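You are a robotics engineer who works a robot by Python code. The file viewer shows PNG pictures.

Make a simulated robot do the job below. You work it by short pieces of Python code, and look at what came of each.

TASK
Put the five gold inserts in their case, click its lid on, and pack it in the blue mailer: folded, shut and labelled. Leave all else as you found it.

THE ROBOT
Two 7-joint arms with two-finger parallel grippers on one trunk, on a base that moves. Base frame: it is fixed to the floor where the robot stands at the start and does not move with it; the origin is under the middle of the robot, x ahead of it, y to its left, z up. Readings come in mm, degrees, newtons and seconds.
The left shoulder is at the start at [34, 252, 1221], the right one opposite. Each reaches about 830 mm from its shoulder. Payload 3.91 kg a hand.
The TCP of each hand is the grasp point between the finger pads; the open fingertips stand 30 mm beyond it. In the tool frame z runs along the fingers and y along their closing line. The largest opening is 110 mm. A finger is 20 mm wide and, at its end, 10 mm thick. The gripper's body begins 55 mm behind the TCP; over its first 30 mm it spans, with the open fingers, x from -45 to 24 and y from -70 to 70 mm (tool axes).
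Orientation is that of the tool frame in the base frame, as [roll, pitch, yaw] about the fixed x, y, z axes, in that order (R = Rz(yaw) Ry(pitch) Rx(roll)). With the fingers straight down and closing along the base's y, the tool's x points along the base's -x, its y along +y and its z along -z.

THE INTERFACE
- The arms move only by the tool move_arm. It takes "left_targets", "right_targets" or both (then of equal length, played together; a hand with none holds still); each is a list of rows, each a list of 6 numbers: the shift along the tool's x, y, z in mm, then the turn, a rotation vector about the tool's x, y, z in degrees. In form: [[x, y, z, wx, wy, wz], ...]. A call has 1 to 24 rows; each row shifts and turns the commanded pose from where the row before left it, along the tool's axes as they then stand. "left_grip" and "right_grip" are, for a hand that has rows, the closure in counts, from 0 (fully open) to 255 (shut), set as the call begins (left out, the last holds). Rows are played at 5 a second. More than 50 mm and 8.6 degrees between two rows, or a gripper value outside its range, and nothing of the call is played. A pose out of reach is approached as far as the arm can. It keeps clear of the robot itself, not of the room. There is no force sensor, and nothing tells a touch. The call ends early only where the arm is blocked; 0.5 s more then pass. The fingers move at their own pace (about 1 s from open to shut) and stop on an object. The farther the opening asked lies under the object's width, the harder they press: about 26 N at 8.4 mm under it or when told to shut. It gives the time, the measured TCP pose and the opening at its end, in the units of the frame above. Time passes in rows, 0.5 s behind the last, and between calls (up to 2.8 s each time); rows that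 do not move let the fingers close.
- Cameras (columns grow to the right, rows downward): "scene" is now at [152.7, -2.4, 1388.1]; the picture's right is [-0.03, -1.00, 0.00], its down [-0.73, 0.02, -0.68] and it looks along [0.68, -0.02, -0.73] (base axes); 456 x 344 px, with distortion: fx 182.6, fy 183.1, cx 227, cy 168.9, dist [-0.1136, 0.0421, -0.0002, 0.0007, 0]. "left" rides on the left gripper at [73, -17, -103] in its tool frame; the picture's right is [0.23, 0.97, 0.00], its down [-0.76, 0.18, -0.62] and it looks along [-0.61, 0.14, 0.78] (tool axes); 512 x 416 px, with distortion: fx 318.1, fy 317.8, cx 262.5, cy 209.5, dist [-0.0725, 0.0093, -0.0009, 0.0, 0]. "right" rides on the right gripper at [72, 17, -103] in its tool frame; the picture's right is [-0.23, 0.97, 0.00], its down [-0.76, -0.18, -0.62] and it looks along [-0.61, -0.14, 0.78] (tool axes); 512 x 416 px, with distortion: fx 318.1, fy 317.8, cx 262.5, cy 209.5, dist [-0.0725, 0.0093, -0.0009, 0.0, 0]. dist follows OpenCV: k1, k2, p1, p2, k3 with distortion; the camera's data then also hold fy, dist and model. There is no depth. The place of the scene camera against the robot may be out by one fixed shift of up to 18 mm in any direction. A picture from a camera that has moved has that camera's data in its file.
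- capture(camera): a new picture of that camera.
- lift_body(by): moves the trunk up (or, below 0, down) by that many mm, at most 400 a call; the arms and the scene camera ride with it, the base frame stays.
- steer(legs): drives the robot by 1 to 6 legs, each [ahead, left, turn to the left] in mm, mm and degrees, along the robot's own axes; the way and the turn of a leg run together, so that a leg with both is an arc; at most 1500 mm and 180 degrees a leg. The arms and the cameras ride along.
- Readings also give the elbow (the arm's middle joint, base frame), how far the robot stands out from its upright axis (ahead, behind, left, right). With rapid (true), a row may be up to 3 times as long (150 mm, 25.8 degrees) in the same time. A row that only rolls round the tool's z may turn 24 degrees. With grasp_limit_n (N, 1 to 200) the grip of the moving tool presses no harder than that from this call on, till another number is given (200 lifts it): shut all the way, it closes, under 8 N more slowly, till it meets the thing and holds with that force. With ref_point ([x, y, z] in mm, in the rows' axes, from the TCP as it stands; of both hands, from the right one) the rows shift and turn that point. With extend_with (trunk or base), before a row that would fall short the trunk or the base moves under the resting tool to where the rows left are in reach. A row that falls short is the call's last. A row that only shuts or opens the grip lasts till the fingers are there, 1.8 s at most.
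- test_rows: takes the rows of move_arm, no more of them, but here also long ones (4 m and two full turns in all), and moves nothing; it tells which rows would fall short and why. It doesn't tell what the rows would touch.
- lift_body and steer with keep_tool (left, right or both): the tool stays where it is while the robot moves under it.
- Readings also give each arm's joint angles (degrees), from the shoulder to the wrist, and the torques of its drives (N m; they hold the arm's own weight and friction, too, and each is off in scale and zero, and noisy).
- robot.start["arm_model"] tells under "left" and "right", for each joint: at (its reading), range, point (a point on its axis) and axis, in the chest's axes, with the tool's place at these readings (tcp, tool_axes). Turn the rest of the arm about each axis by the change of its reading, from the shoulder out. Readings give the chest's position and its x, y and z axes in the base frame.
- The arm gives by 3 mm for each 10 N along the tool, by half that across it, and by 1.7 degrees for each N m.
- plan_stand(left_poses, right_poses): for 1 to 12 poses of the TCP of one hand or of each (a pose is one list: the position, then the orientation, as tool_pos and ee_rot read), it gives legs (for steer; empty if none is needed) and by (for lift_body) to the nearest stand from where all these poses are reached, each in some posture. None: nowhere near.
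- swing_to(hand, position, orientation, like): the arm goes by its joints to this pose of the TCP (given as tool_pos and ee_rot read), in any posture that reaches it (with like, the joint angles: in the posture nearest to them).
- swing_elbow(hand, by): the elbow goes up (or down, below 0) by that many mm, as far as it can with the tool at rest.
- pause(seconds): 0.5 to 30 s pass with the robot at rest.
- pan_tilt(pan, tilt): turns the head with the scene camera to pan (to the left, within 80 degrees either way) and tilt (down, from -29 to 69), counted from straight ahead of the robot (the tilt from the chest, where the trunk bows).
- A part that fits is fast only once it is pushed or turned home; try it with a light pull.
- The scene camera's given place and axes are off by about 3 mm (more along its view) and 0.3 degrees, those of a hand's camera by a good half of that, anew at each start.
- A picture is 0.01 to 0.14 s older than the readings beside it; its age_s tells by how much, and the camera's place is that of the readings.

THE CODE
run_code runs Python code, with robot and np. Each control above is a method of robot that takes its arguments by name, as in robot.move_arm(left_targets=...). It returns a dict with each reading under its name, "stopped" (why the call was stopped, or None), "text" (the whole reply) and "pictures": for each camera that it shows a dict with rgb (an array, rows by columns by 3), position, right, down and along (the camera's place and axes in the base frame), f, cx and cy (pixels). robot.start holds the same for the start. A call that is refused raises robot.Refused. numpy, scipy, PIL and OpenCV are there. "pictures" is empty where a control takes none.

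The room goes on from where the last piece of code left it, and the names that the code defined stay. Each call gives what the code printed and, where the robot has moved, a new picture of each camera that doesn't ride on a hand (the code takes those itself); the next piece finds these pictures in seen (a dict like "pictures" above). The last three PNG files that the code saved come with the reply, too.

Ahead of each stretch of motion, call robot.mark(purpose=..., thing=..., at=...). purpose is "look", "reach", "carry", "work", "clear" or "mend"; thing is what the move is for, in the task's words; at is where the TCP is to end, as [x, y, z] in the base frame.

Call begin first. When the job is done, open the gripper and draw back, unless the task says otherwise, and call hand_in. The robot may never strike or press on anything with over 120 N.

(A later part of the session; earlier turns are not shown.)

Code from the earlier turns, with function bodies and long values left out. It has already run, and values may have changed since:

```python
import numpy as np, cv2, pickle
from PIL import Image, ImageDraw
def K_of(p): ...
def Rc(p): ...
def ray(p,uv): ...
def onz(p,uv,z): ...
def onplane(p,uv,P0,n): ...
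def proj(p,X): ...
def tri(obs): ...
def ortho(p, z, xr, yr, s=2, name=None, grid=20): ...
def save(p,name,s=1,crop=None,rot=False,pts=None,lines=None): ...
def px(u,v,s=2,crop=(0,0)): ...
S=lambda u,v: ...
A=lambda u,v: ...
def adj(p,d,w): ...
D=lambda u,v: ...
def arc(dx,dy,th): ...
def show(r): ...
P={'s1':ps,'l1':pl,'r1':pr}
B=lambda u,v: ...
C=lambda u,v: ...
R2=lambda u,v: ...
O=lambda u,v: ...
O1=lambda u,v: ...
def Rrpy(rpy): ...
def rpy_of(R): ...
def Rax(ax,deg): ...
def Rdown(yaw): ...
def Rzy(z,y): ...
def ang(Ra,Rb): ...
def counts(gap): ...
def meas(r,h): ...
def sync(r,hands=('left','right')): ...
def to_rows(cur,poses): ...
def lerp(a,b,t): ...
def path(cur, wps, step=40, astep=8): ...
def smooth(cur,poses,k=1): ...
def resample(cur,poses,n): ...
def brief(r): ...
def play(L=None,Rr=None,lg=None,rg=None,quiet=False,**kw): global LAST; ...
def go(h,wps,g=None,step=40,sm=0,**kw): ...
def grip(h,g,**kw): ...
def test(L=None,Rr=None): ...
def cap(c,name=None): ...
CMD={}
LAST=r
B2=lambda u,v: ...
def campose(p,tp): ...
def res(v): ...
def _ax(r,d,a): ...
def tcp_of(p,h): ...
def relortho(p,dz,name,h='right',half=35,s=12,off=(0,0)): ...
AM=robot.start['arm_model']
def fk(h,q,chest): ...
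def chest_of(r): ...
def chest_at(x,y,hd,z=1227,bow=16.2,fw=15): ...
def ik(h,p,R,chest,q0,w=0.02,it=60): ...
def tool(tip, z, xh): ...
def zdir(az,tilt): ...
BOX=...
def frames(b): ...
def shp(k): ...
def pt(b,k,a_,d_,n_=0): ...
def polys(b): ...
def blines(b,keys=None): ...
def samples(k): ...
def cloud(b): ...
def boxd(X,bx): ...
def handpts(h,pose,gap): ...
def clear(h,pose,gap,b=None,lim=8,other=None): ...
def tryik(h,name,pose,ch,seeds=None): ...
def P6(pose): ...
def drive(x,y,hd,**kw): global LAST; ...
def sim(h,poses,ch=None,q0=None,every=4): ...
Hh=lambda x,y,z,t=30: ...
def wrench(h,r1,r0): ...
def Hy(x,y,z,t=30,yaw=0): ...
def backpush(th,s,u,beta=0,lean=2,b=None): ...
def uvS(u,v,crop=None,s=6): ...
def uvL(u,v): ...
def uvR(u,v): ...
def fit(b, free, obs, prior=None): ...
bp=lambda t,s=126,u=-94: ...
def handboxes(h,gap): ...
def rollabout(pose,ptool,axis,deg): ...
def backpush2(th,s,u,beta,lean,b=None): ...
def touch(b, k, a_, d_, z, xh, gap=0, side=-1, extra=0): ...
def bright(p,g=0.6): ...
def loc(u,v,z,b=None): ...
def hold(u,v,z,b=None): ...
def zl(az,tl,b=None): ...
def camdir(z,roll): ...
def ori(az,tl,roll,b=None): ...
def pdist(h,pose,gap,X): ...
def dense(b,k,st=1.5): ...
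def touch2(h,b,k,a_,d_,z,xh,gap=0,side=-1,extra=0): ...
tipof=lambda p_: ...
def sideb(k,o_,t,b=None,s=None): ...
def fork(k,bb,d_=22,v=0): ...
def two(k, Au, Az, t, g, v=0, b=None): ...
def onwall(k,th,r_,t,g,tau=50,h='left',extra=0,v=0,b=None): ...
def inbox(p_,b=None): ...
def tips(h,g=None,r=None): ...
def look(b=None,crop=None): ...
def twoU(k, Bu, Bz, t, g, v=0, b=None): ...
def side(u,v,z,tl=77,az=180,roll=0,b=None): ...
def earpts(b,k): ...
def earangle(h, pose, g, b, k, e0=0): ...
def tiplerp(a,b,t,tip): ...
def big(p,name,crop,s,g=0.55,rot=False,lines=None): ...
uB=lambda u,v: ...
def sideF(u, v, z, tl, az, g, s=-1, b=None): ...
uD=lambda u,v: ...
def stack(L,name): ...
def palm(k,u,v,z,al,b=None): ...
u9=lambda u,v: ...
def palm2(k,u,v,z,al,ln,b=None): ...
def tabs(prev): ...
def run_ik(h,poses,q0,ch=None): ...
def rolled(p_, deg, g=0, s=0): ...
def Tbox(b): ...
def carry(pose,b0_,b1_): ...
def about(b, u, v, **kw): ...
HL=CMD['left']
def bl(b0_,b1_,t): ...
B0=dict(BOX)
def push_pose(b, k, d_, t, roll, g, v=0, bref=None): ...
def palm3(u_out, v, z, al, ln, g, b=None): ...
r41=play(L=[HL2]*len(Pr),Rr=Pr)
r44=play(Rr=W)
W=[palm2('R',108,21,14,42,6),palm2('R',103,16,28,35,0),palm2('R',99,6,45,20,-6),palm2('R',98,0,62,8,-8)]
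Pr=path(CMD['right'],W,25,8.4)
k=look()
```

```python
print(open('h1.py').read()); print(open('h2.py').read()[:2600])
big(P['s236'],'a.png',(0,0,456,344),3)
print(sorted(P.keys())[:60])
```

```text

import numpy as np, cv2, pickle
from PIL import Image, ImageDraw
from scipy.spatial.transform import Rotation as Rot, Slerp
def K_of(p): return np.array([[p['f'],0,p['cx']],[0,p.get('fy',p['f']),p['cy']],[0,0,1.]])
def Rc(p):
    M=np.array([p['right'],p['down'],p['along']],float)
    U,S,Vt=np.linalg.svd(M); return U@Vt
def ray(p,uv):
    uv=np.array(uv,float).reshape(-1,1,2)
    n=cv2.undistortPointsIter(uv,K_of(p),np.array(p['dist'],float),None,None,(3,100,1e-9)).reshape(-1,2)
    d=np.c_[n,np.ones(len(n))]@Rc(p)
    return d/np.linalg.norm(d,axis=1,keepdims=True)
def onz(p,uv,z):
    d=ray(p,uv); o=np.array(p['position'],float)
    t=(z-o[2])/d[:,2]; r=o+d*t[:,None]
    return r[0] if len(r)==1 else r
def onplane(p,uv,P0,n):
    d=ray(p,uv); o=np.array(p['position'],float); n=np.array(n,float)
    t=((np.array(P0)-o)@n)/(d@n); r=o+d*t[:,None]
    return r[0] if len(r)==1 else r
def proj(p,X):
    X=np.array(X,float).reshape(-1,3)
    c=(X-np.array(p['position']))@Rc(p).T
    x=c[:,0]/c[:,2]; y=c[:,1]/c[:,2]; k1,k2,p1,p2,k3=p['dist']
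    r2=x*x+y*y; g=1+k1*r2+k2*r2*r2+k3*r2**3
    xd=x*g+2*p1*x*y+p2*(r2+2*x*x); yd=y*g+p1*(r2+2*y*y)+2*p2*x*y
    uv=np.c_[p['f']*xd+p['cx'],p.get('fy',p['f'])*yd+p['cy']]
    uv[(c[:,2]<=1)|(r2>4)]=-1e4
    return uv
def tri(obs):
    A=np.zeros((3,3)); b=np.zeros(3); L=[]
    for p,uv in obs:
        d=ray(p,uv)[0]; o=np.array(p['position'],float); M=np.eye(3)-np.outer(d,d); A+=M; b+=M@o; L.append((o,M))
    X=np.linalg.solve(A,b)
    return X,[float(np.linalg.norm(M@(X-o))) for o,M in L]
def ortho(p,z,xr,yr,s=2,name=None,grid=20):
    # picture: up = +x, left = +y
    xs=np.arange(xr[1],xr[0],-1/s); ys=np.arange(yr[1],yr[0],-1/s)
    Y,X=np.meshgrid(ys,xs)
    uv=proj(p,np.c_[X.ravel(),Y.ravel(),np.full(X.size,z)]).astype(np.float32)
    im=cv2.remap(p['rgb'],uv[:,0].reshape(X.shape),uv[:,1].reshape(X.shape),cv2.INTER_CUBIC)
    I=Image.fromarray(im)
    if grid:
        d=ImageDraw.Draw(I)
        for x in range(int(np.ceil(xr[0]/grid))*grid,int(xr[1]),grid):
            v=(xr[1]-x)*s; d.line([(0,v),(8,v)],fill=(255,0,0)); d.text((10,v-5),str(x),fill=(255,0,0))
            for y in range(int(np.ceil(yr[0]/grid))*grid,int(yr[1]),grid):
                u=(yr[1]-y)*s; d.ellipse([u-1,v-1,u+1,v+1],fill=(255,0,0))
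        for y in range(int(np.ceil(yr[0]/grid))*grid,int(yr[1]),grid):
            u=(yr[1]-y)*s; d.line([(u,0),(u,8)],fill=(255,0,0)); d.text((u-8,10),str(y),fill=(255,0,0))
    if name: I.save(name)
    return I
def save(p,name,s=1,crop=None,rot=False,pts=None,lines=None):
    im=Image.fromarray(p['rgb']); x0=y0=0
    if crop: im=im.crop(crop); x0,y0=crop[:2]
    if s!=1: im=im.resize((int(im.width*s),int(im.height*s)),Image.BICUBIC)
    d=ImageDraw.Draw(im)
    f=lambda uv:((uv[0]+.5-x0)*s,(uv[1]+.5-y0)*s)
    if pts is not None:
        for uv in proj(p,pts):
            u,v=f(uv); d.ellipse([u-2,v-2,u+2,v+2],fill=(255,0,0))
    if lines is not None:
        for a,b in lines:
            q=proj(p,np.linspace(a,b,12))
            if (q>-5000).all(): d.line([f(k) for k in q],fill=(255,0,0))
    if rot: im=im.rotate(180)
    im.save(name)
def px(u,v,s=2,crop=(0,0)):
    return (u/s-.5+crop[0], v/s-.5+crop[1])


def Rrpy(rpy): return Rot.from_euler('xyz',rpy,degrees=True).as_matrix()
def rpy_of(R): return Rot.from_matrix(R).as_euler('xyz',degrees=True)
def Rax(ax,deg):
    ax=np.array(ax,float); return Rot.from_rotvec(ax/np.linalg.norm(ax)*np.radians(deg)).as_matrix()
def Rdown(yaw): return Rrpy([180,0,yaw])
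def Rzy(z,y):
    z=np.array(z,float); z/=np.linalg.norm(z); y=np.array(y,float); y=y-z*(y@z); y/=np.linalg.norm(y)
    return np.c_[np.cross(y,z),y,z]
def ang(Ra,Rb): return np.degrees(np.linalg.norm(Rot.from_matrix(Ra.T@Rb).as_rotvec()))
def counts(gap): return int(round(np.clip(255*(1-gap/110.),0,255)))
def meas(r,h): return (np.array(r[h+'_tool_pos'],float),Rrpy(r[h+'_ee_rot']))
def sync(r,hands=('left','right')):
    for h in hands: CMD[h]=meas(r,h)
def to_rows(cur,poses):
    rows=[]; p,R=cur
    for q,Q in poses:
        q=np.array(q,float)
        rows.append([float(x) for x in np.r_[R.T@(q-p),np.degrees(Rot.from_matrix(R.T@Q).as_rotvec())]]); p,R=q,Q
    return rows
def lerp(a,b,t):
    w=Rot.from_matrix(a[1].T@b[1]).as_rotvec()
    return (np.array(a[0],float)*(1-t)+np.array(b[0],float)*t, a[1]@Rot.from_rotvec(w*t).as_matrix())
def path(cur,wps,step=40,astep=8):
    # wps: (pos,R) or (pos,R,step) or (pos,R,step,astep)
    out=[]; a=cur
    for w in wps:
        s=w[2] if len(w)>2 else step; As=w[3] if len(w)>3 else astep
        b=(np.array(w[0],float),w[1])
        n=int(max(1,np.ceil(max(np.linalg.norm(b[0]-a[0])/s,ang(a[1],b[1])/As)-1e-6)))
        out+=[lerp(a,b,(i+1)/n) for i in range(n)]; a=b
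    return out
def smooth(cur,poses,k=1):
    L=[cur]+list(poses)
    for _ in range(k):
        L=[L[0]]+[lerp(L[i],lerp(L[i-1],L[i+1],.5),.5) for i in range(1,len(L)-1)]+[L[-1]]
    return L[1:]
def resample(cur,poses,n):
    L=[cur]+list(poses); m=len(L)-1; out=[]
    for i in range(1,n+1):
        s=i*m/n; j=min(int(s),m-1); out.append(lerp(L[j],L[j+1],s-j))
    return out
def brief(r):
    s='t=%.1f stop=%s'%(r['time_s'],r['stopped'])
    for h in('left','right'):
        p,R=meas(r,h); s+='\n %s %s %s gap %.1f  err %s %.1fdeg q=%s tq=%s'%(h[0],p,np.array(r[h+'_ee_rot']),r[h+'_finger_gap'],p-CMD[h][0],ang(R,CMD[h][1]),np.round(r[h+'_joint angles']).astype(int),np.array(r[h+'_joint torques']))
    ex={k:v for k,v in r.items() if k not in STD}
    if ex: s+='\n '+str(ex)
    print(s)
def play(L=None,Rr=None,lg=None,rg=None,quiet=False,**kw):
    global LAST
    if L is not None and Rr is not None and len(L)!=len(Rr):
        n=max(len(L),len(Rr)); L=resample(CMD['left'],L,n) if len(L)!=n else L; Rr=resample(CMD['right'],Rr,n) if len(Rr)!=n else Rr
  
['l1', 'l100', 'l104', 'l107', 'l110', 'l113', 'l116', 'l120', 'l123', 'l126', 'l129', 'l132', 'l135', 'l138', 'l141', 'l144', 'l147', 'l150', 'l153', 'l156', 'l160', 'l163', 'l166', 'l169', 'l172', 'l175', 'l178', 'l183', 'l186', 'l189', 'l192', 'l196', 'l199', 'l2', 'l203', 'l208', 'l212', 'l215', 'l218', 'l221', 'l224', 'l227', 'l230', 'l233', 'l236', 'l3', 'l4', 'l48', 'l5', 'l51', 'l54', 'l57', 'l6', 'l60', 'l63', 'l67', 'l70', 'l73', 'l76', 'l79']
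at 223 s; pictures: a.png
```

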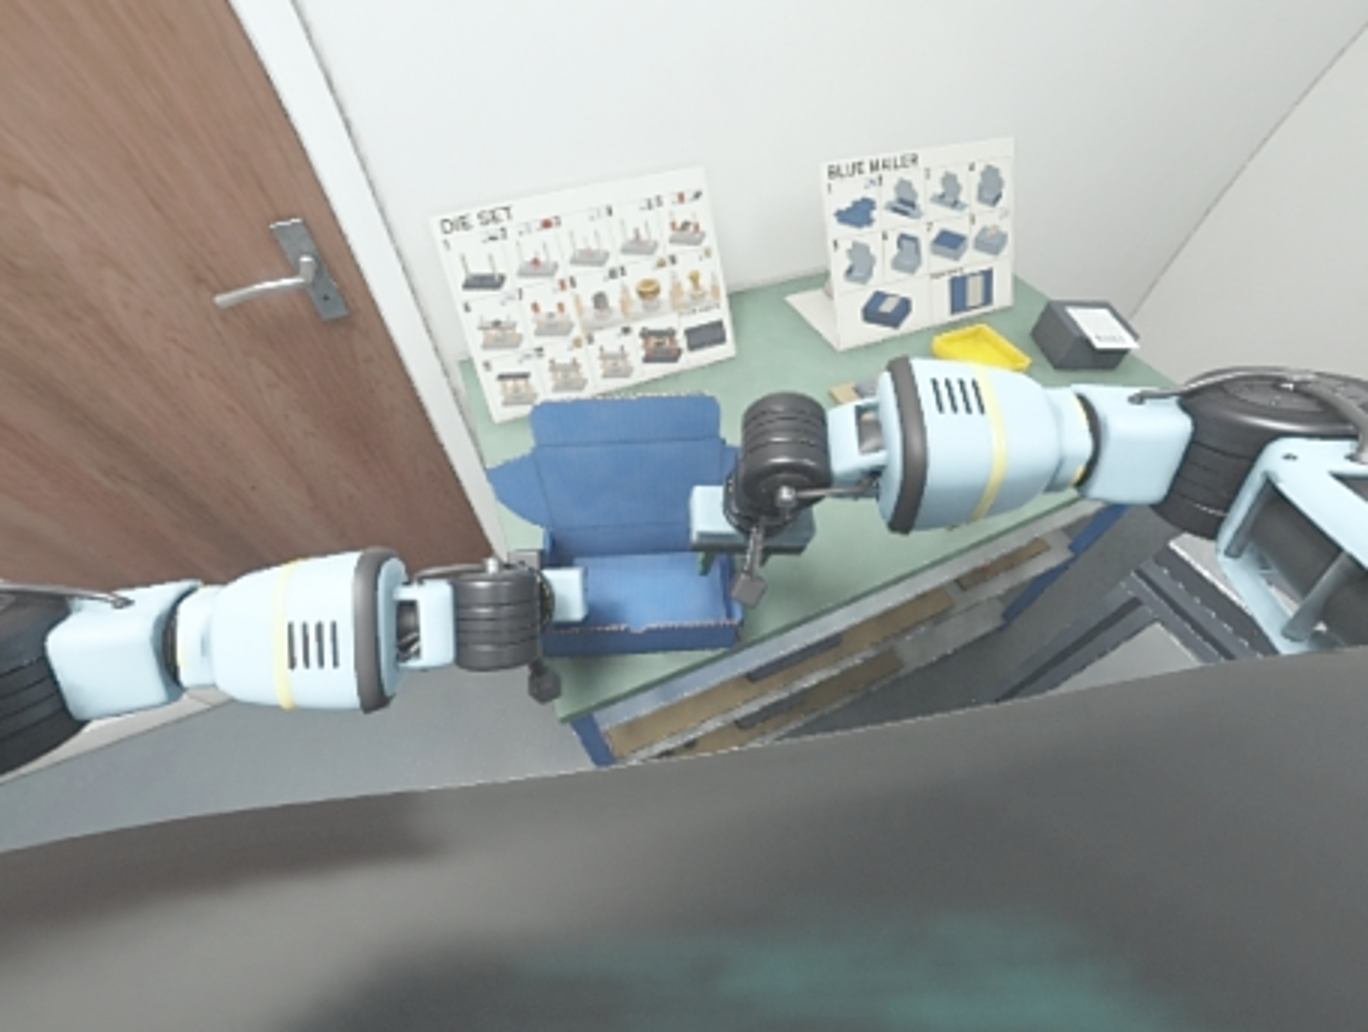

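```python
print([k for k in P if not k[1:].isdigit() or int(k[1:])<50])
best=[]
for k,p in P.items():
    uv=proj(p,[[1400,250,930]])[0]
    h_,w_=p['rgb'].shape[:2]
    if 0<uv[0]<w_ and 0<uv[1]<h_:
        d=np.linalg.norm(np.array(p['position'])-[1400,250,930]); best.append((p['f']/d,k,uv.round()))
best.sort(key=lambda t:-t[0]); print(best[:15])
```

```text
['s1', 'l1', 'r1', 's0', 's0b', 'r2', 's2', 'r3', 'r4', 'r5', 'r6', 'r7', 'r8', 'r9', 'r10', 'r11', 'r12', 'r13', 'r14', 'r15', 'r16', 'r17', 'r18', 'r19', 's3', 'r20', 'r21', 'r22', 'r23', 'r24', 'r25', 'r26', 'r27', 's4', 'r28', 's5', 'r29', 'l2', 'r30', 'l3', 'r31', 'l4', 'r32', 'l5', 's6', 'r33', 'l6', 's7', 's48', 'l48', 'r48', 'rA', 'lA', 'rB', 'rC', 'rD', 'lD', 'rE']
[(np.float64(0.43388393907634815), 'r29', array([  1., 384.])), (np.float64(0.4184731719658641), 'r30', array([  1., 386.])), (np.float64(0.4059790294116481), 'r31', array([  5., 385.])), (np.float64(0.3880255967764633), 'r227', array([148., 288.])), (np.float64(0.38779404811077234), 'r230', array([149., 298.])), (np.float64(0.3862870671731327), 'r224', array([147., 287.])), (np.float64(0.38381684133695976), 'r221', array([144., 284.])), (np.float64(0.3381782344348393), 'l73', array([ 71., 194.])), (np.float64(0.31818924232409246), 'l79', array([125., 260.])), (np.float64(0.3163537259227447), 'l95', array([148., 177.])), (np.float64(0.31268404832192204), 'l99', array([184., 176.])), (np.float64(0.31268404832192204), 'l100', array([184., 176.])), (np.float64(0.3080011383349642), 'l93', array([ 84., 174.])), (np.float64(0.30555518292933675), 'l87', array([ 13., 187.])), (np.float64(0.2966211466618436), 'l76', array([148., 183.]))]
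at 223 s; pictures: none, as the robot has not moved
```

```python
for k in ['s1','s2','s3','s4','s5','s6','s7','s236']:
    p=P[k]; print(k,np.round(p['position']),proj(p,[[1400,250,930]])[0].round())
big(P['s236'],'a.png',(265,38,350,125),13,g=1.2)
u,v=proj(P['s4'],[[1400,250,930]])[0].astype(int)
big(P['s4'],'b.png',(u-50,v-45,u+50,v+45),12,g=1.2)
big(P['s4'],'c.png',(0,0,456,344),3,g=1.0)
```

```text
s1 [ 921. -427. 1386.] [311. 104.]
s2 [ 921. -426. 1386.] [312. 104.]
s3 [ 921. -427. 1386.] [311. 104.]
s4 [ 921. -426. 1386.] [312. 104.]
s5 [ 670. -455. 1386.] [301.  83.]
s6 [ 669. -455. 1386.] [301.  83.]
s7 [ 670. -455. 1386.] [301.  83.]
s236 [ 669. -455. 1386.] [301.  83.]
at 223 s; pictures: a.png, b.png, c.png
```

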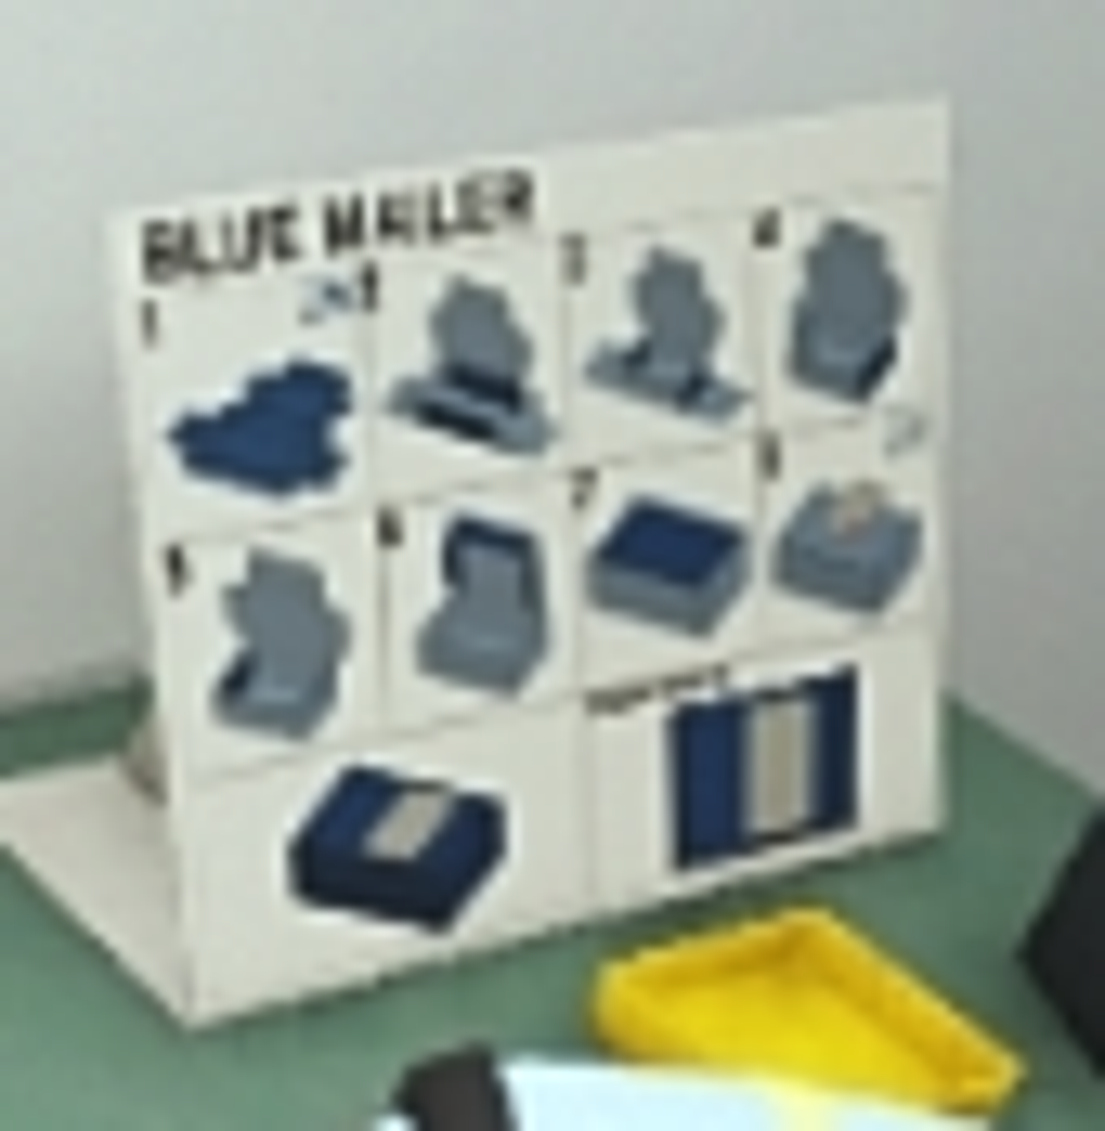

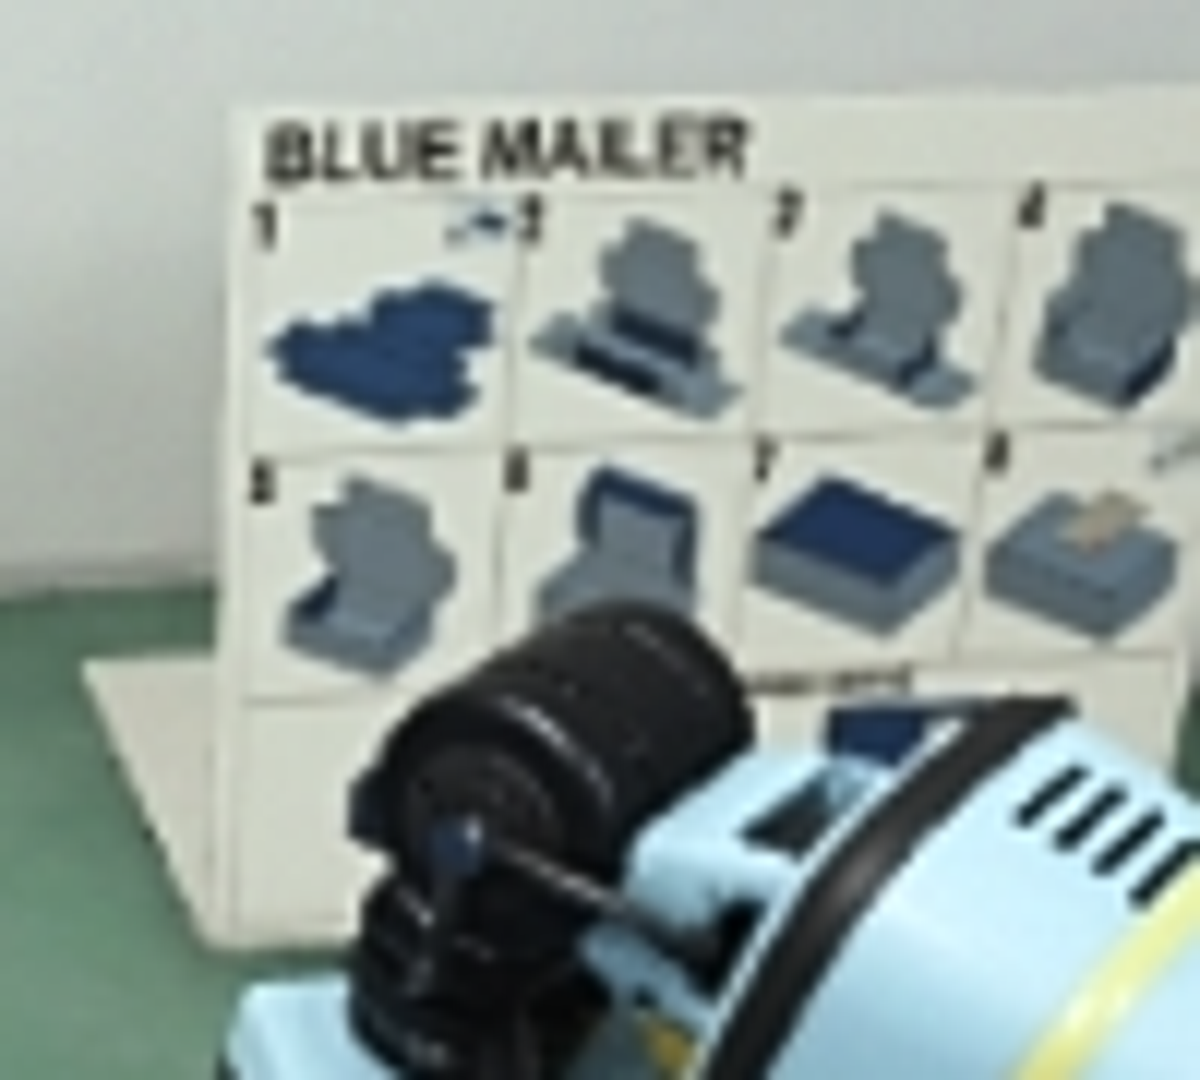

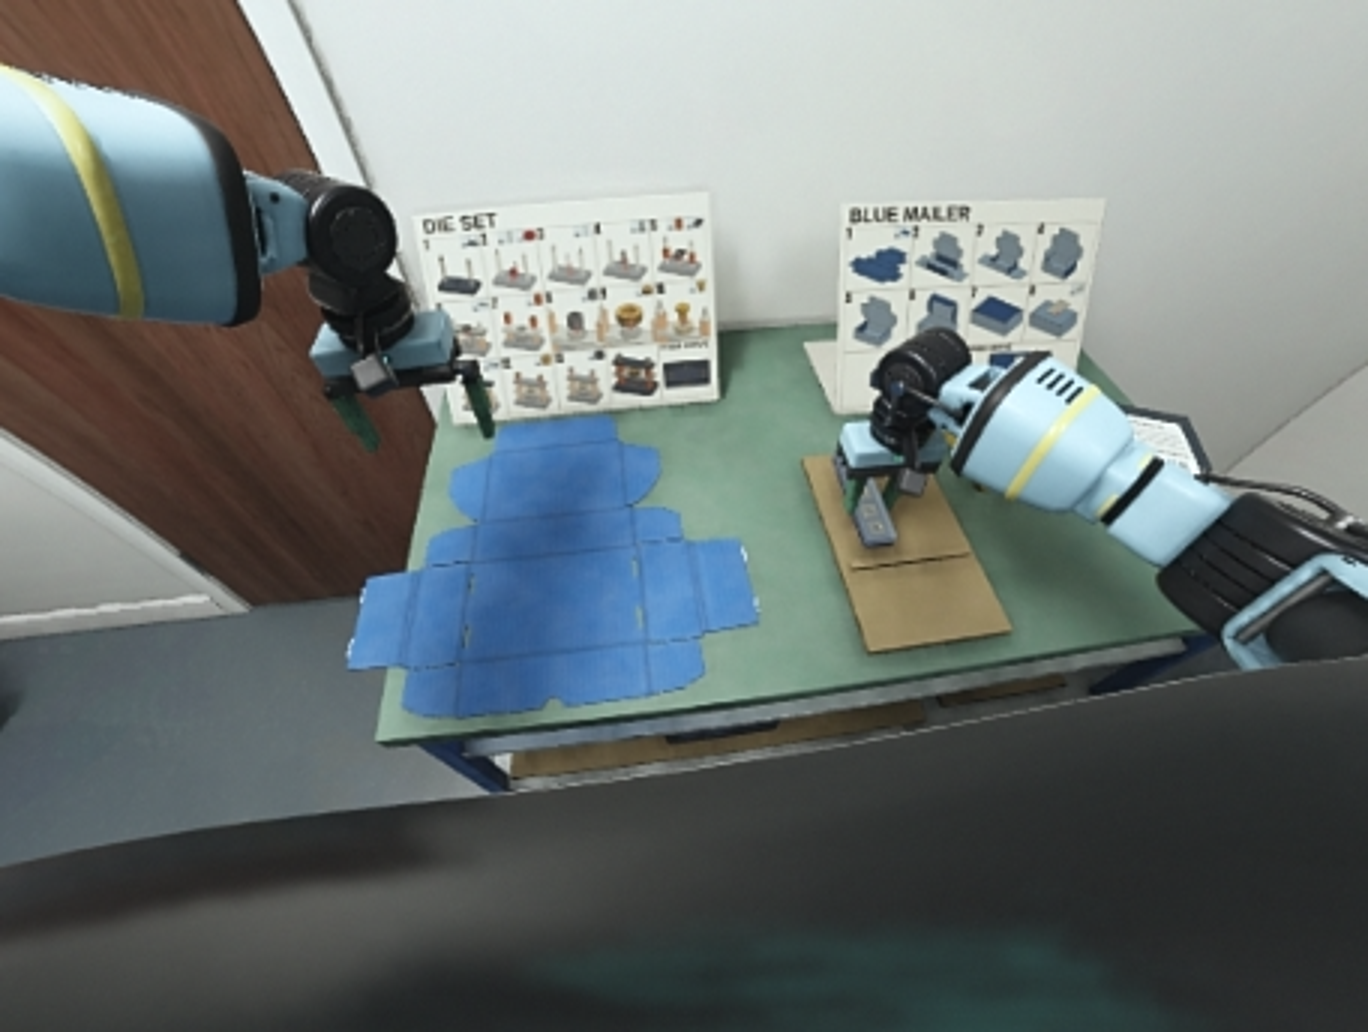

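```python
best=[]
for k,p in P.items():
    uv=proj(p,[[1620,0,897]])[0]
    h_,w_=p['rgb'].shape[:2]
    if 10<uv[0]<w_-10 and 10<uv[1]<h_-10:
        d=np.linalg.norm(np.array(p['position'])-[1620,0,897]); best.append((round(p['f']/d,3),k,uv.round().astype(int).tolist()))
best.sort(key=lambda t:-t[0]); print(best[:40])
def zoomat(k,X,hw=30,s=10,g=1.0):
    p=P[k]; u,v=proj(p,[X])[0].astype(int); big(p,'t.png',(u-hw,v-hw,u+hw,v+hw),s,g=g); return Image.open('t.png').copy()
ims=[zoomat(k,[1630,0,870],30,9) for k in ['s236','s1','s0','s0b']]
W=Image.new('RGB',(1080,1080))
for i,im in enumerate(ims): W.paste(im,((i%2)*540,(i//2)*540))
W.save('a.png')
```

```text
[(np.float64(0.281), 'l76', [40, 137]), (np.float64(0.28), 'l95', [161, 77]), (np.float64(0.277), 'l99', [206, 82]), (np.float64(0.277), 'l100', [206, 82]), (np.float64(0.272), 'l93', [84, 68]), (np.float64(0.257), 'l89', [167, 70]), (np.float64(0.191), 's1', [383, 144]), (np.float64(0.191), 's2', [383, 144]), (np.float64(0.191), 's3', [383, 144]), (np.float64(0.191), 's4', [383, 144]), (np.float64(0.157), 's5', [363, 105]), (np.float64(0.157), 's6', [363, 105]), (np.float64(0.157), 's7', [363, 105]), (np.float64(0.157), 's48', [363, 105]), (np.float64(0.157), 's51', [363, 105]), (np.float64(0.157), 's54', [363, 105]), (np.float64(0.157), 's57', [363, 105]), (np.float64(0.157), 's60', [363, 105]), (np.float64(0.157), 's63', [363, 105]), (np.float64(0.157), 's67', [363, 105]), (np.float64(0.157), 's70', [363, 105]), (np.float64(0.157), 's73', [363, 105]), (np.float64(0.157), 's76', [363, 105]), (np.float64(0.157), 's79', [363, 105]), (np.float64(0.157), 's83', [363, 105]), (np.float64(0.157), 's87', [363, 105]), (np.float64(0.157), 's89', [363, 105]), (np.float64(0.157), 's91', [363, 105]), (np.float64(0.157), 's93',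 [363, 105]), (np.float64(0.157), 's95', [363, 105]), (np.float64(0.157), 's97', [363, 105]), (np.float64(0.157), 's99', [363, 105]), (np.float64(0.157), 's100', [363, 105]), (np.float64(0.157), 's104', [363, 105]), (np.float64(0.157), 's107', [363, 105]), (np.float64(0.157), 's110', [363, 105]), (np.float64(0.157), 's113', [363, 105]), (np.float64(0.157), 's116', [363, 105]), (np.float64(0.157), 's120', [363, 105]), (np.float64(0.157), 's123', [363, 105])]
at 223 s; pictures: t.png, a.png
```

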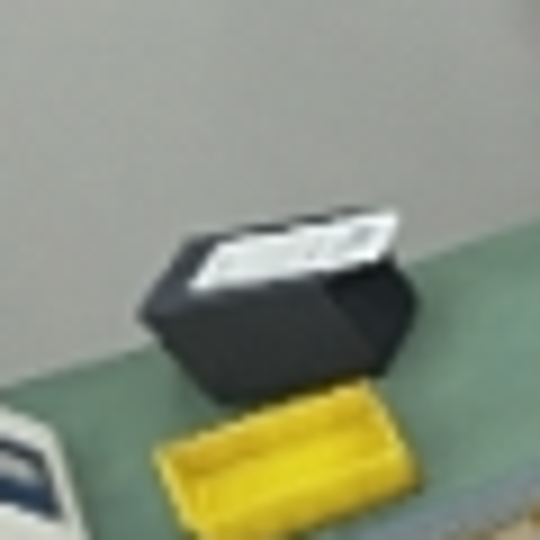

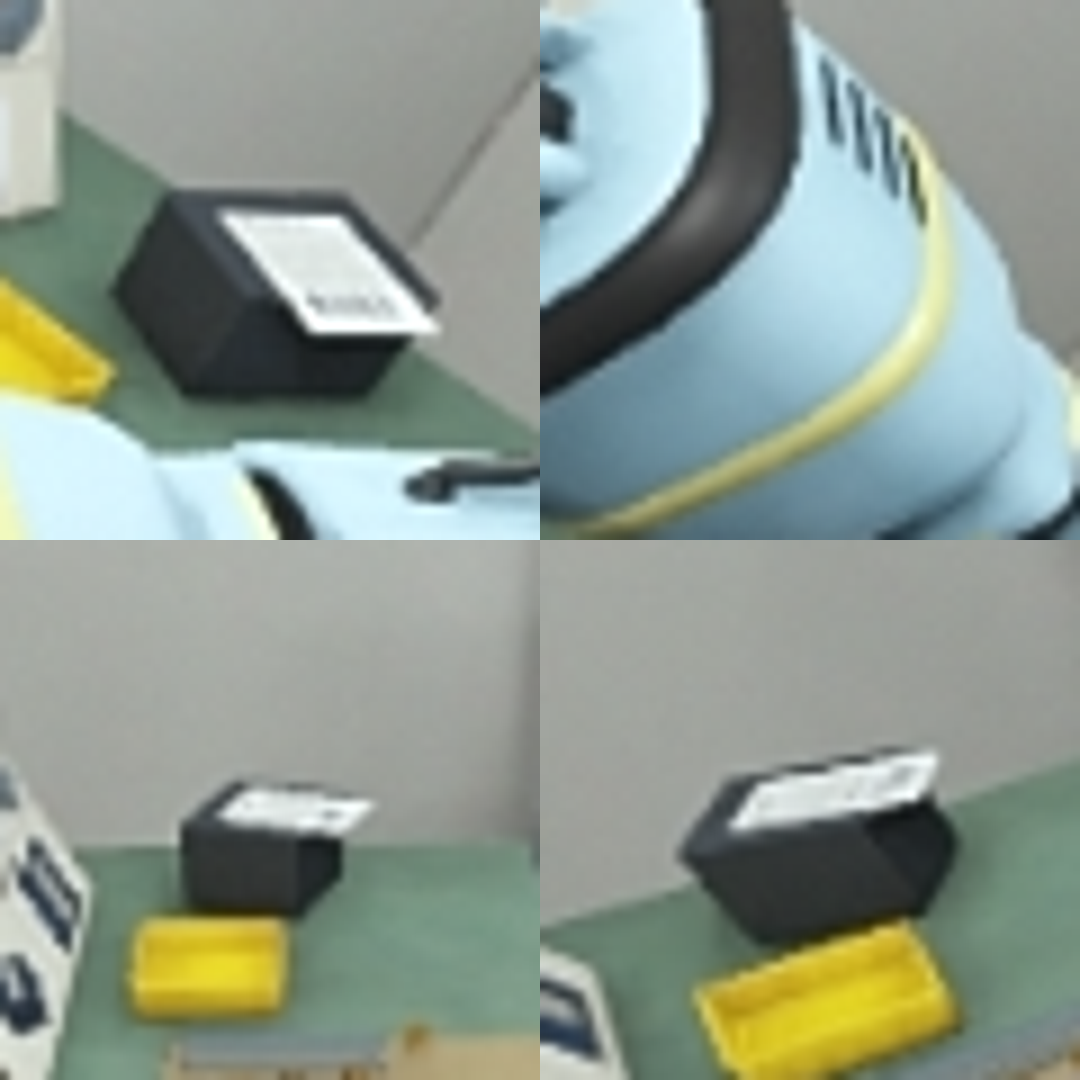

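```python
def zp(k,x,y,X=[1630,0,870],hw=30,s=9):
    u,v=proj(P[k],[X])[0].astype(int); return (u-hw+x/s-.5,v-hw+y/s-.5)
cs={'backL':[(217,209),(213,818-540),(728-540,829-540)],'backR':[(335,212),(243,790-540),(762-540,779-540)],
    'frontL':[(306,333),(348,834-540),(931-540,797-540)],'frontR':[(443,333),(380,801-540),(941-540,751-540)]}
LC={}
for n,c in cs.items():
    X,e=tri([(P[k],zp(k,*xy)) for k,xy in zip(['s236','s0','s0b'],c)]); LC[n]=X; print(n,X,np.round(e,1), onz(P['s236'],zp('s236',*c[0]),897))
print(np.linalg.norm(LC['backL']-LC['frontL']),np.linalg.norm(LC['frontR']-LC['frontL']))
ortho(P['s236'],897,(1520,1720),(-110,110),4,'a.png')
print({k:LAST[k] for k in LAST if k not in('pictures','text')})
```

```text
backL [1628.6   53.5  878.5] [5.5 5.4 3.7] [1604.1   41.7  897. ]
backR [1701.5   26.   877.5] [5.  7.  6.4] [1671.9   13.6  897. ]
frontL [1566.   -60.2  883.8] [5.  3.5 2.7] [1551.6  -65.2  897. ]
frontR [1647.   -86.8  882.2] [4.  4.6 2.6] [1626.5  -93.9  897. ]
129.82137022311886 85.25286093098335
{'stopped': None, 'time_s': 222.6, 'left_tool_pos': [646.4, -107.0, 846.7], 'left_ee_rot': [179.8, 38.1, -110.2], 'left_finger_gap': 9.0, 'left_joint angles': [79.9, 32.1, -100.9, 111.5, 20.0, -73.7, 91.0], 'left_joint torques': [14.28, -1.44, 6.87, 3.14, -0.51, 0.07, -0.14], 'left_elbow': [310.3, -190.2, 1085.4], 'right_tool_pos': [838.7, -180.8, 893.8], 'right_ee_rot': [172.0, 7.9, -111.1], 'right_finger_gap': 40.5, 'right_joint angles': [91.1, 34.0, -96.3, 108.2, -113.7, 71.1, -96.5], 'right_joint torques': [14.82, 0.26, 8.52, 0.99, 0.03, -0.21, -0.07], 'right_elbow': [1103.2, -386.3, 1142.0], "right joints allow a turn about the tool's z of": [310.0, -80.0], 'trunk travel left (down, up)': [-475.0, 39.0], 'robot x, y, heading': [624.5, -582.6, 75.0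], 'stands out': [492.0, 280.0, 470.0, 478.0], 'chest position': [625.7, -568.2, 1225.5], 'chest axes': [[0.2529, 0.9265, -0.2786], [-0.9647, 0.2633, 0.0], [0.0733, 0.2687, 0.9604]], 'head pan, tilt': [-8.0, 51.9]}
at 223 s; pictures: a.png
```

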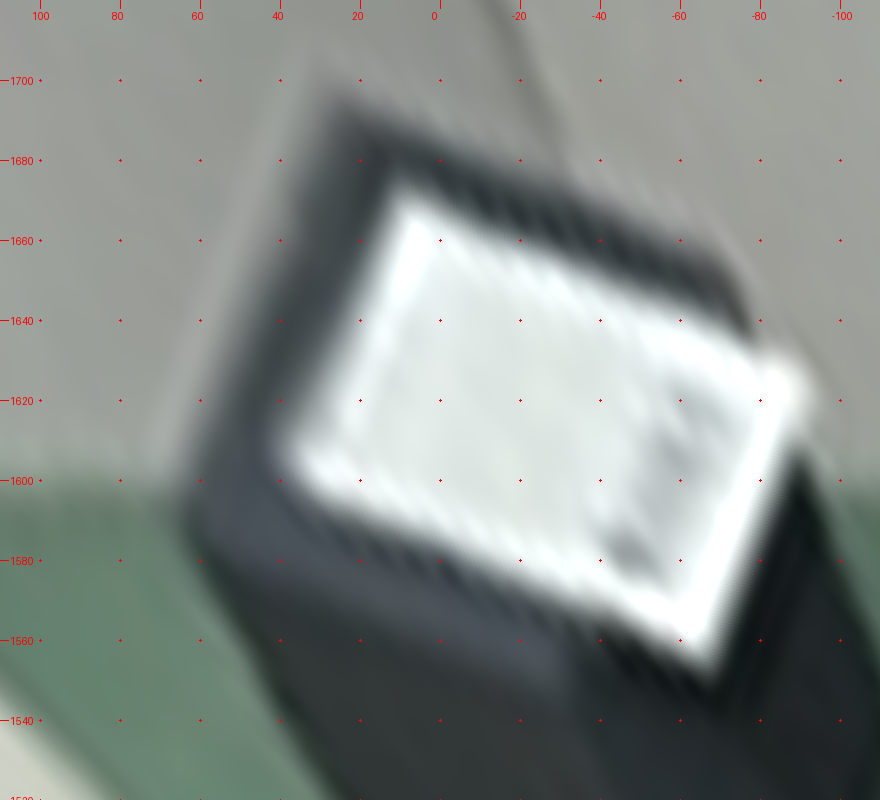

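```python
big(P['s0'],'a.png',(0,0,456,344),3,g=0.8); big(P['s0b'],'b.png',(0,0,456,344),3,g=0.8); print(P['s0']['position'],P['s0b']['position'])
```

```text
[ 149.1  -12.9 1393.9] [ 122.3  -75.3 1393.8]
at 223 s; pictures: a.png, b.png
```

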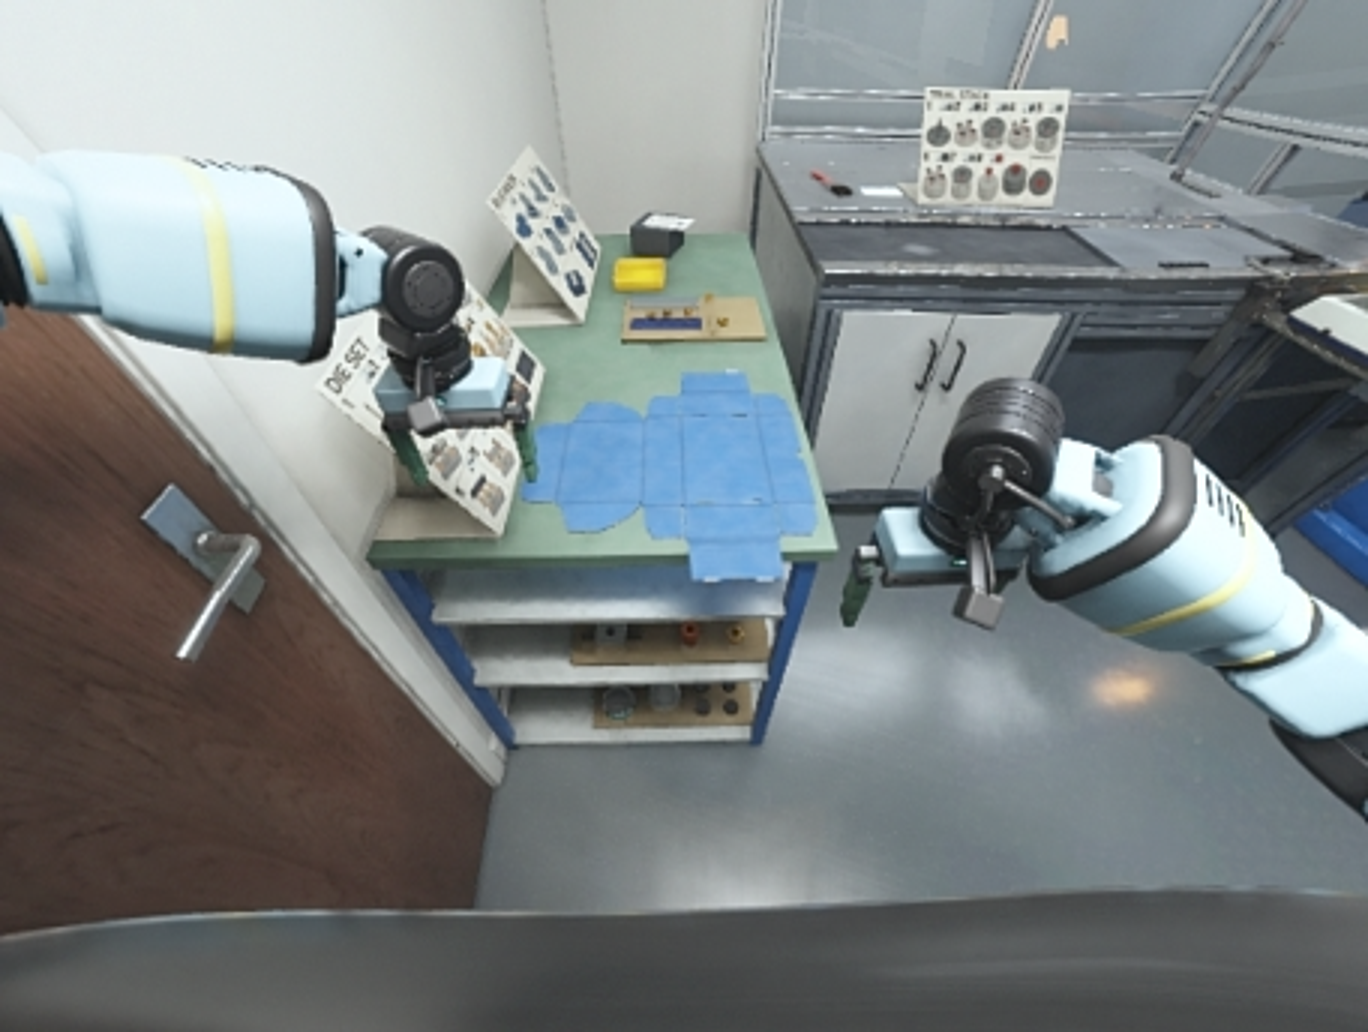

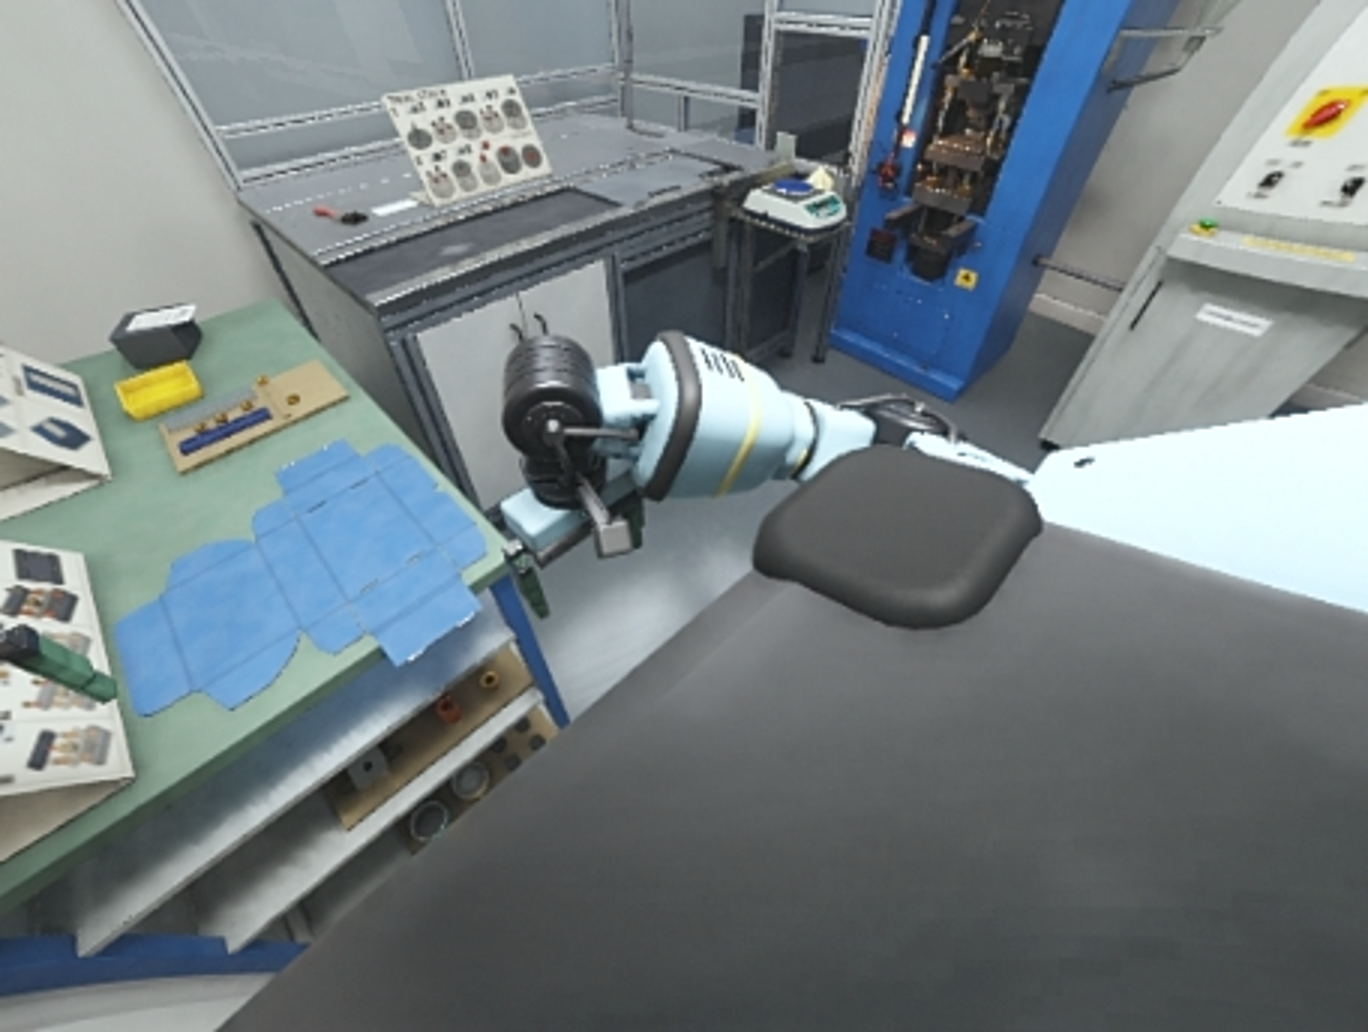

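```python
import dis
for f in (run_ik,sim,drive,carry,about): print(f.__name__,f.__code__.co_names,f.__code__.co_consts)
def flappose(b,k,gam=50,a_=76,d_=25):
    o,a,d,n=frames(b)['dust'+k]; c,s=np.cos(np.radians(gam)),np.sin(np.radians(gam))
    return tool(o+a*a_+d*d_,-(c*d+s*a),c*a-s*d)
def tuckpose(b,s,gam=30,u=45,r_=20):
    o,a,d,n=frames(b)['tuck']; c,sn=np.cos(np.radians(gam)),np.sin(np.radians(gam))
    return tool(o+a*s*u+d*r_,-(c*d+sn*s*a),sn*d-c*s*a)
def trace(h,poses,q0,ch):
    q=np.array(q0,float); Q=[]; E=[]; EL=[]
    for p_,R_ in poses:
        q,e,ea,el=ik(h,p_,R_,ch,q,it=25); Q.append(q); E.append(max(e,ea*3)); EL.append(el)
    Q=np.array(Q); rg=np.array(AM[h]['range']); m=np.minimum(Q-rg[:,0],rg[:,1]-Q).min(0)
    return q,'err %.1f margin %s end %s elbow %s'%(max(E),m.round().astype(int),q.round().astype(int),EL[-1].round())
def study(rx,ry,bx,by):
    ch=chest_at(rx,ry,90); b=dict(BOX,x=bx,y=by,yaw=0,z=0); print('=== robot',rx,ry,'box',bx,by)
    qR=np.array(LAST['right_joint angles']); qL=np.array(LAST['left_joint angles'])
    cg=(np.array([1209,-4,849.]),Rdown(-91.2)); qR,e,ea,el=ik('right',*cg,ch,qR); print('case grasp',qR.round(),round(e,1))
    pl=(loc(0,-8,40,b),Rdown(-180)); up=(pl[0]+[0,0,90],pl[1])
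    qR,s=trace('right',path(cg,[(cg[0]+[0,0,90],cg[1]),up,pl,up]),qR,ch); print('R place',s)
    hl=carry(HL,B0,b); qL,e,ea,el=ik('left',*hl,ch,qL); print('L hold',qL.round(),round(e,1))
    for h,sg,q,cur,k in(('right',1,qR,up,'R'),('left',-1,qL,hl,'L')):
        T=[tuckpose(dict(b,tuck=t),sg) for t in np.linspace(0,92,12)]
        q1,s=trace(h,path(cur,[T[0]]),q,ch); q2,s2=trace(h,T,q1,ch); print(h,'tuck',s,'\n    bend',s2)
        F=[flappose(dict(b,**{'dust'+k:t}),k) for t in np.linspace(0,94,12)]+[flappose(dict(b,lid=t,**{'dust'+k:94}),k) for t in np.linspace(0,55,8)]
        q3,s=trace(h,path(cur,[F[0]]),q,ch); q4,s2=trace(h,F,q3,ch); print(h,'flap',s,'\n    fold',s2)
study(950,-564,950,-60); study(950,-600,950,-40)
```

```text
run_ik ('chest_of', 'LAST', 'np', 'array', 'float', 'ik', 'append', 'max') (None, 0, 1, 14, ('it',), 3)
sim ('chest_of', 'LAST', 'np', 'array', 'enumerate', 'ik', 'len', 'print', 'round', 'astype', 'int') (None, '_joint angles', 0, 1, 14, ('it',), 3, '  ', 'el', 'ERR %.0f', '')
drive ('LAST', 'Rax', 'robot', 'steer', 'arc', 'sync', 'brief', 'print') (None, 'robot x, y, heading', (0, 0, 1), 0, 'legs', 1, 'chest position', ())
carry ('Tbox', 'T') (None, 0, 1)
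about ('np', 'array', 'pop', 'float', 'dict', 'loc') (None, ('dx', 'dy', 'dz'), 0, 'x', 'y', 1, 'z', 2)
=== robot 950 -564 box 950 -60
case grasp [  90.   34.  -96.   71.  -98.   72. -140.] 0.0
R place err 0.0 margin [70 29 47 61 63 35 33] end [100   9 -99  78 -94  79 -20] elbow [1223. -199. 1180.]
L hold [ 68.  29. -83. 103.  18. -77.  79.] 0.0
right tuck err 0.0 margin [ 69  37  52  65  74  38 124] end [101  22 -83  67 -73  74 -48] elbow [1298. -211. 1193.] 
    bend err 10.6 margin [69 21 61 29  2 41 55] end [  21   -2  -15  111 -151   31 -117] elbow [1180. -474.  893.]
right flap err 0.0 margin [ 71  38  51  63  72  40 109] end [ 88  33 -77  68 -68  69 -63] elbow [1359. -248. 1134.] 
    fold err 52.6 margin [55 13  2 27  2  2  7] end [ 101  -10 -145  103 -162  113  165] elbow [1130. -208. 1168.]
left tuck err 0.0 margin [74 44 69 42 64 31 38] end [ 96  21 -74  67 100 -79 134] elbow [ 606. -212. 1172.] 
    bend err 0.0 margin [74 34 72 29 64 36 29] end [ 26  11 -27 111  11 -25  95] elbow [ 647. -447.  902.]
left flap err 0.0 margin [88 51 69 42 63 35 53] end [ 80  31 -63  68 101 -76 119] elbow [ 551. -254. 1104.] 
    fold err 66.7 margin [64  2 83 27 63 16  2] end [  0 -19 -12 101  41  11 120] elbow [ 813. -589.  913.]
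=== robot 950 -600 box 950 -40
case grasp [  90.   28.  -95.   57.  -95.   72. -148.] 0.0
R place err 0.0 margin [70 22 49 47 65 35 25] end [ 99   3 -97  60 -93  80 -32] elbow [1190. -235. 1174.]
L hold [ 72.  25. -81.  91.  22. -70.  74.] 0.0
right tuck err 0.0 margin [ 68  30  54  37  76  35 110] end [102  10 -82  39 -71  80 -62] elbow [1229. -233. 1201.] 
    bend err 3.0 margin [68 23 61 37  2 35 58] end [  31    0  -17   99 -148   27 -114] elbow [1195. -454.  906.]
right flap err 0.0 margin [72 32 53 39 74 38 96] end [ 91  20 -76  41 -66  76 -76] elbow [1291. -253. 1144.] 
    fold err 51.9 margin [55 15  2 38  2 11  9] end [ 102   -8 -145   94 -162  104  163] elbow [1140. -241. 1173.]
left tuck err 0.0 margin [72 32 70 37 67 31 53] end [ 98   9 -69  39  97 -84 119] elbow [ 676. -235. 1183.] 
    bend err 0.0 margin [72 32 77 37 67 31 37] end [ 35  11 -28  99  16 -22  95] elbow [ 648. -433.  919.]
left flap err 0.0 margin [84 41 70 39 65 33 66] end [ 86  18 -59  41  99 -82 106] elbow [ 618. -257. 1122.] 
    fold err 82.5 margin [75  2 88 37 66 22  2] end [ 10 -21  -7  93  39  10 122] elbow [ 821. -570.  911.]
at 223 s; pictures: none, as the robot has not moved
```

```python
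def rel(pose,stand):
    x0,y0,h0=LAST['robot x, y, heading']; Rz=Rax([0,0,1],h0-stand[2]+1e-9)
    return (np.array([x0,y0,0])+Rz@(np.array(pose[0])-[stand[0],stand[1],0]),Rz@pose[1])
def t2(stand,bx,by,gam=50,th=55,phi=94):
    b=dict(BOX,x=bx,y=by,yaw=0,z=0); PP={}
    for h,k,sg in(('left','L',-1),('right','R',1)):
        F=[flappose(dict(b,**{'dust'+k:t}),k,gam) for t in np.linspace(0,phi,7)]+[flappose(dict(b,lid=t,**{'dust'+k:phi}),k,gam) for t in np.linspace(0,th,6)[1:]]
        PP[h]=[rel(p_,stand) for p_ in F]
    print('---',stand,bx,by,gam,th,phi); return test(L=PP['left'],Rr=PP['right'])
r=t2((950,-564,90),950,-60); print({k:v for k,v in r.items() if k not in('text',)})
r=t2((950,-620,90),950,-40)
```

```text
--- (950, -564, 90) 950 -60 50 55 94
left hand would fall short: row 6, 7, 8, 9, 10, 11, 12 (row 6: the arm would meet the robot's body; short by 5.0 mm and 5.0 degrees; another posture of the arm reaches the last pose; with extend_with the robot looks for a place from which the rows are in reach)
right hand would fall short: row 11, 12 (row 11: joint 3, 5 at its end (1 is at the shoulder); short by 23.0 mm and 11.0 degrees; another posture of the arm reaches the last pose; with extend_with the robot looks for a place from which the rows are in reach)
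{'stopped': None, 'left hand would fall short': "row 6, 7, 8, 9, 10, 11, 12 (row 6: the arm would meet the robot's body; short by 5.0 mm and 5.0 degrees; another posture of the arm reaches the last pose; with extend_with the robot looks for a place from which the rows are in reach)", 'right hand would fall short': 'row 11, 12 (row 11: joint 3, 5 at its end (1 is at the shoulder); short by 23.0 mm and 11.0 degrees; another posture of the arm reaches the last pose; with extend_with the robot looks for a place from which the rows are in reach)', 'pictures': {}}
--- (950, -620, 90) 950 -40 50 55 94
left hand would fall short: row 7, 8, 9, 10, 11, 12 (row 7: the arm would meet the robot's body; short by 14.0 mm and 18.0 degrees; another posture of the arm reaches the last pose; with extend_with the robot looks for a place from which the rows are in reach)
right hand would fall short: row 10, 11, 12 (row 10: joint 3, 5 at its end (1 is at the shoulder); short by 3.0 mm and 2.0 degrees; another posture of the arm reaches the last pose; with extend_with the robot looks for a place from which the rows are in reach)
at 223 s; pictures: scene
```

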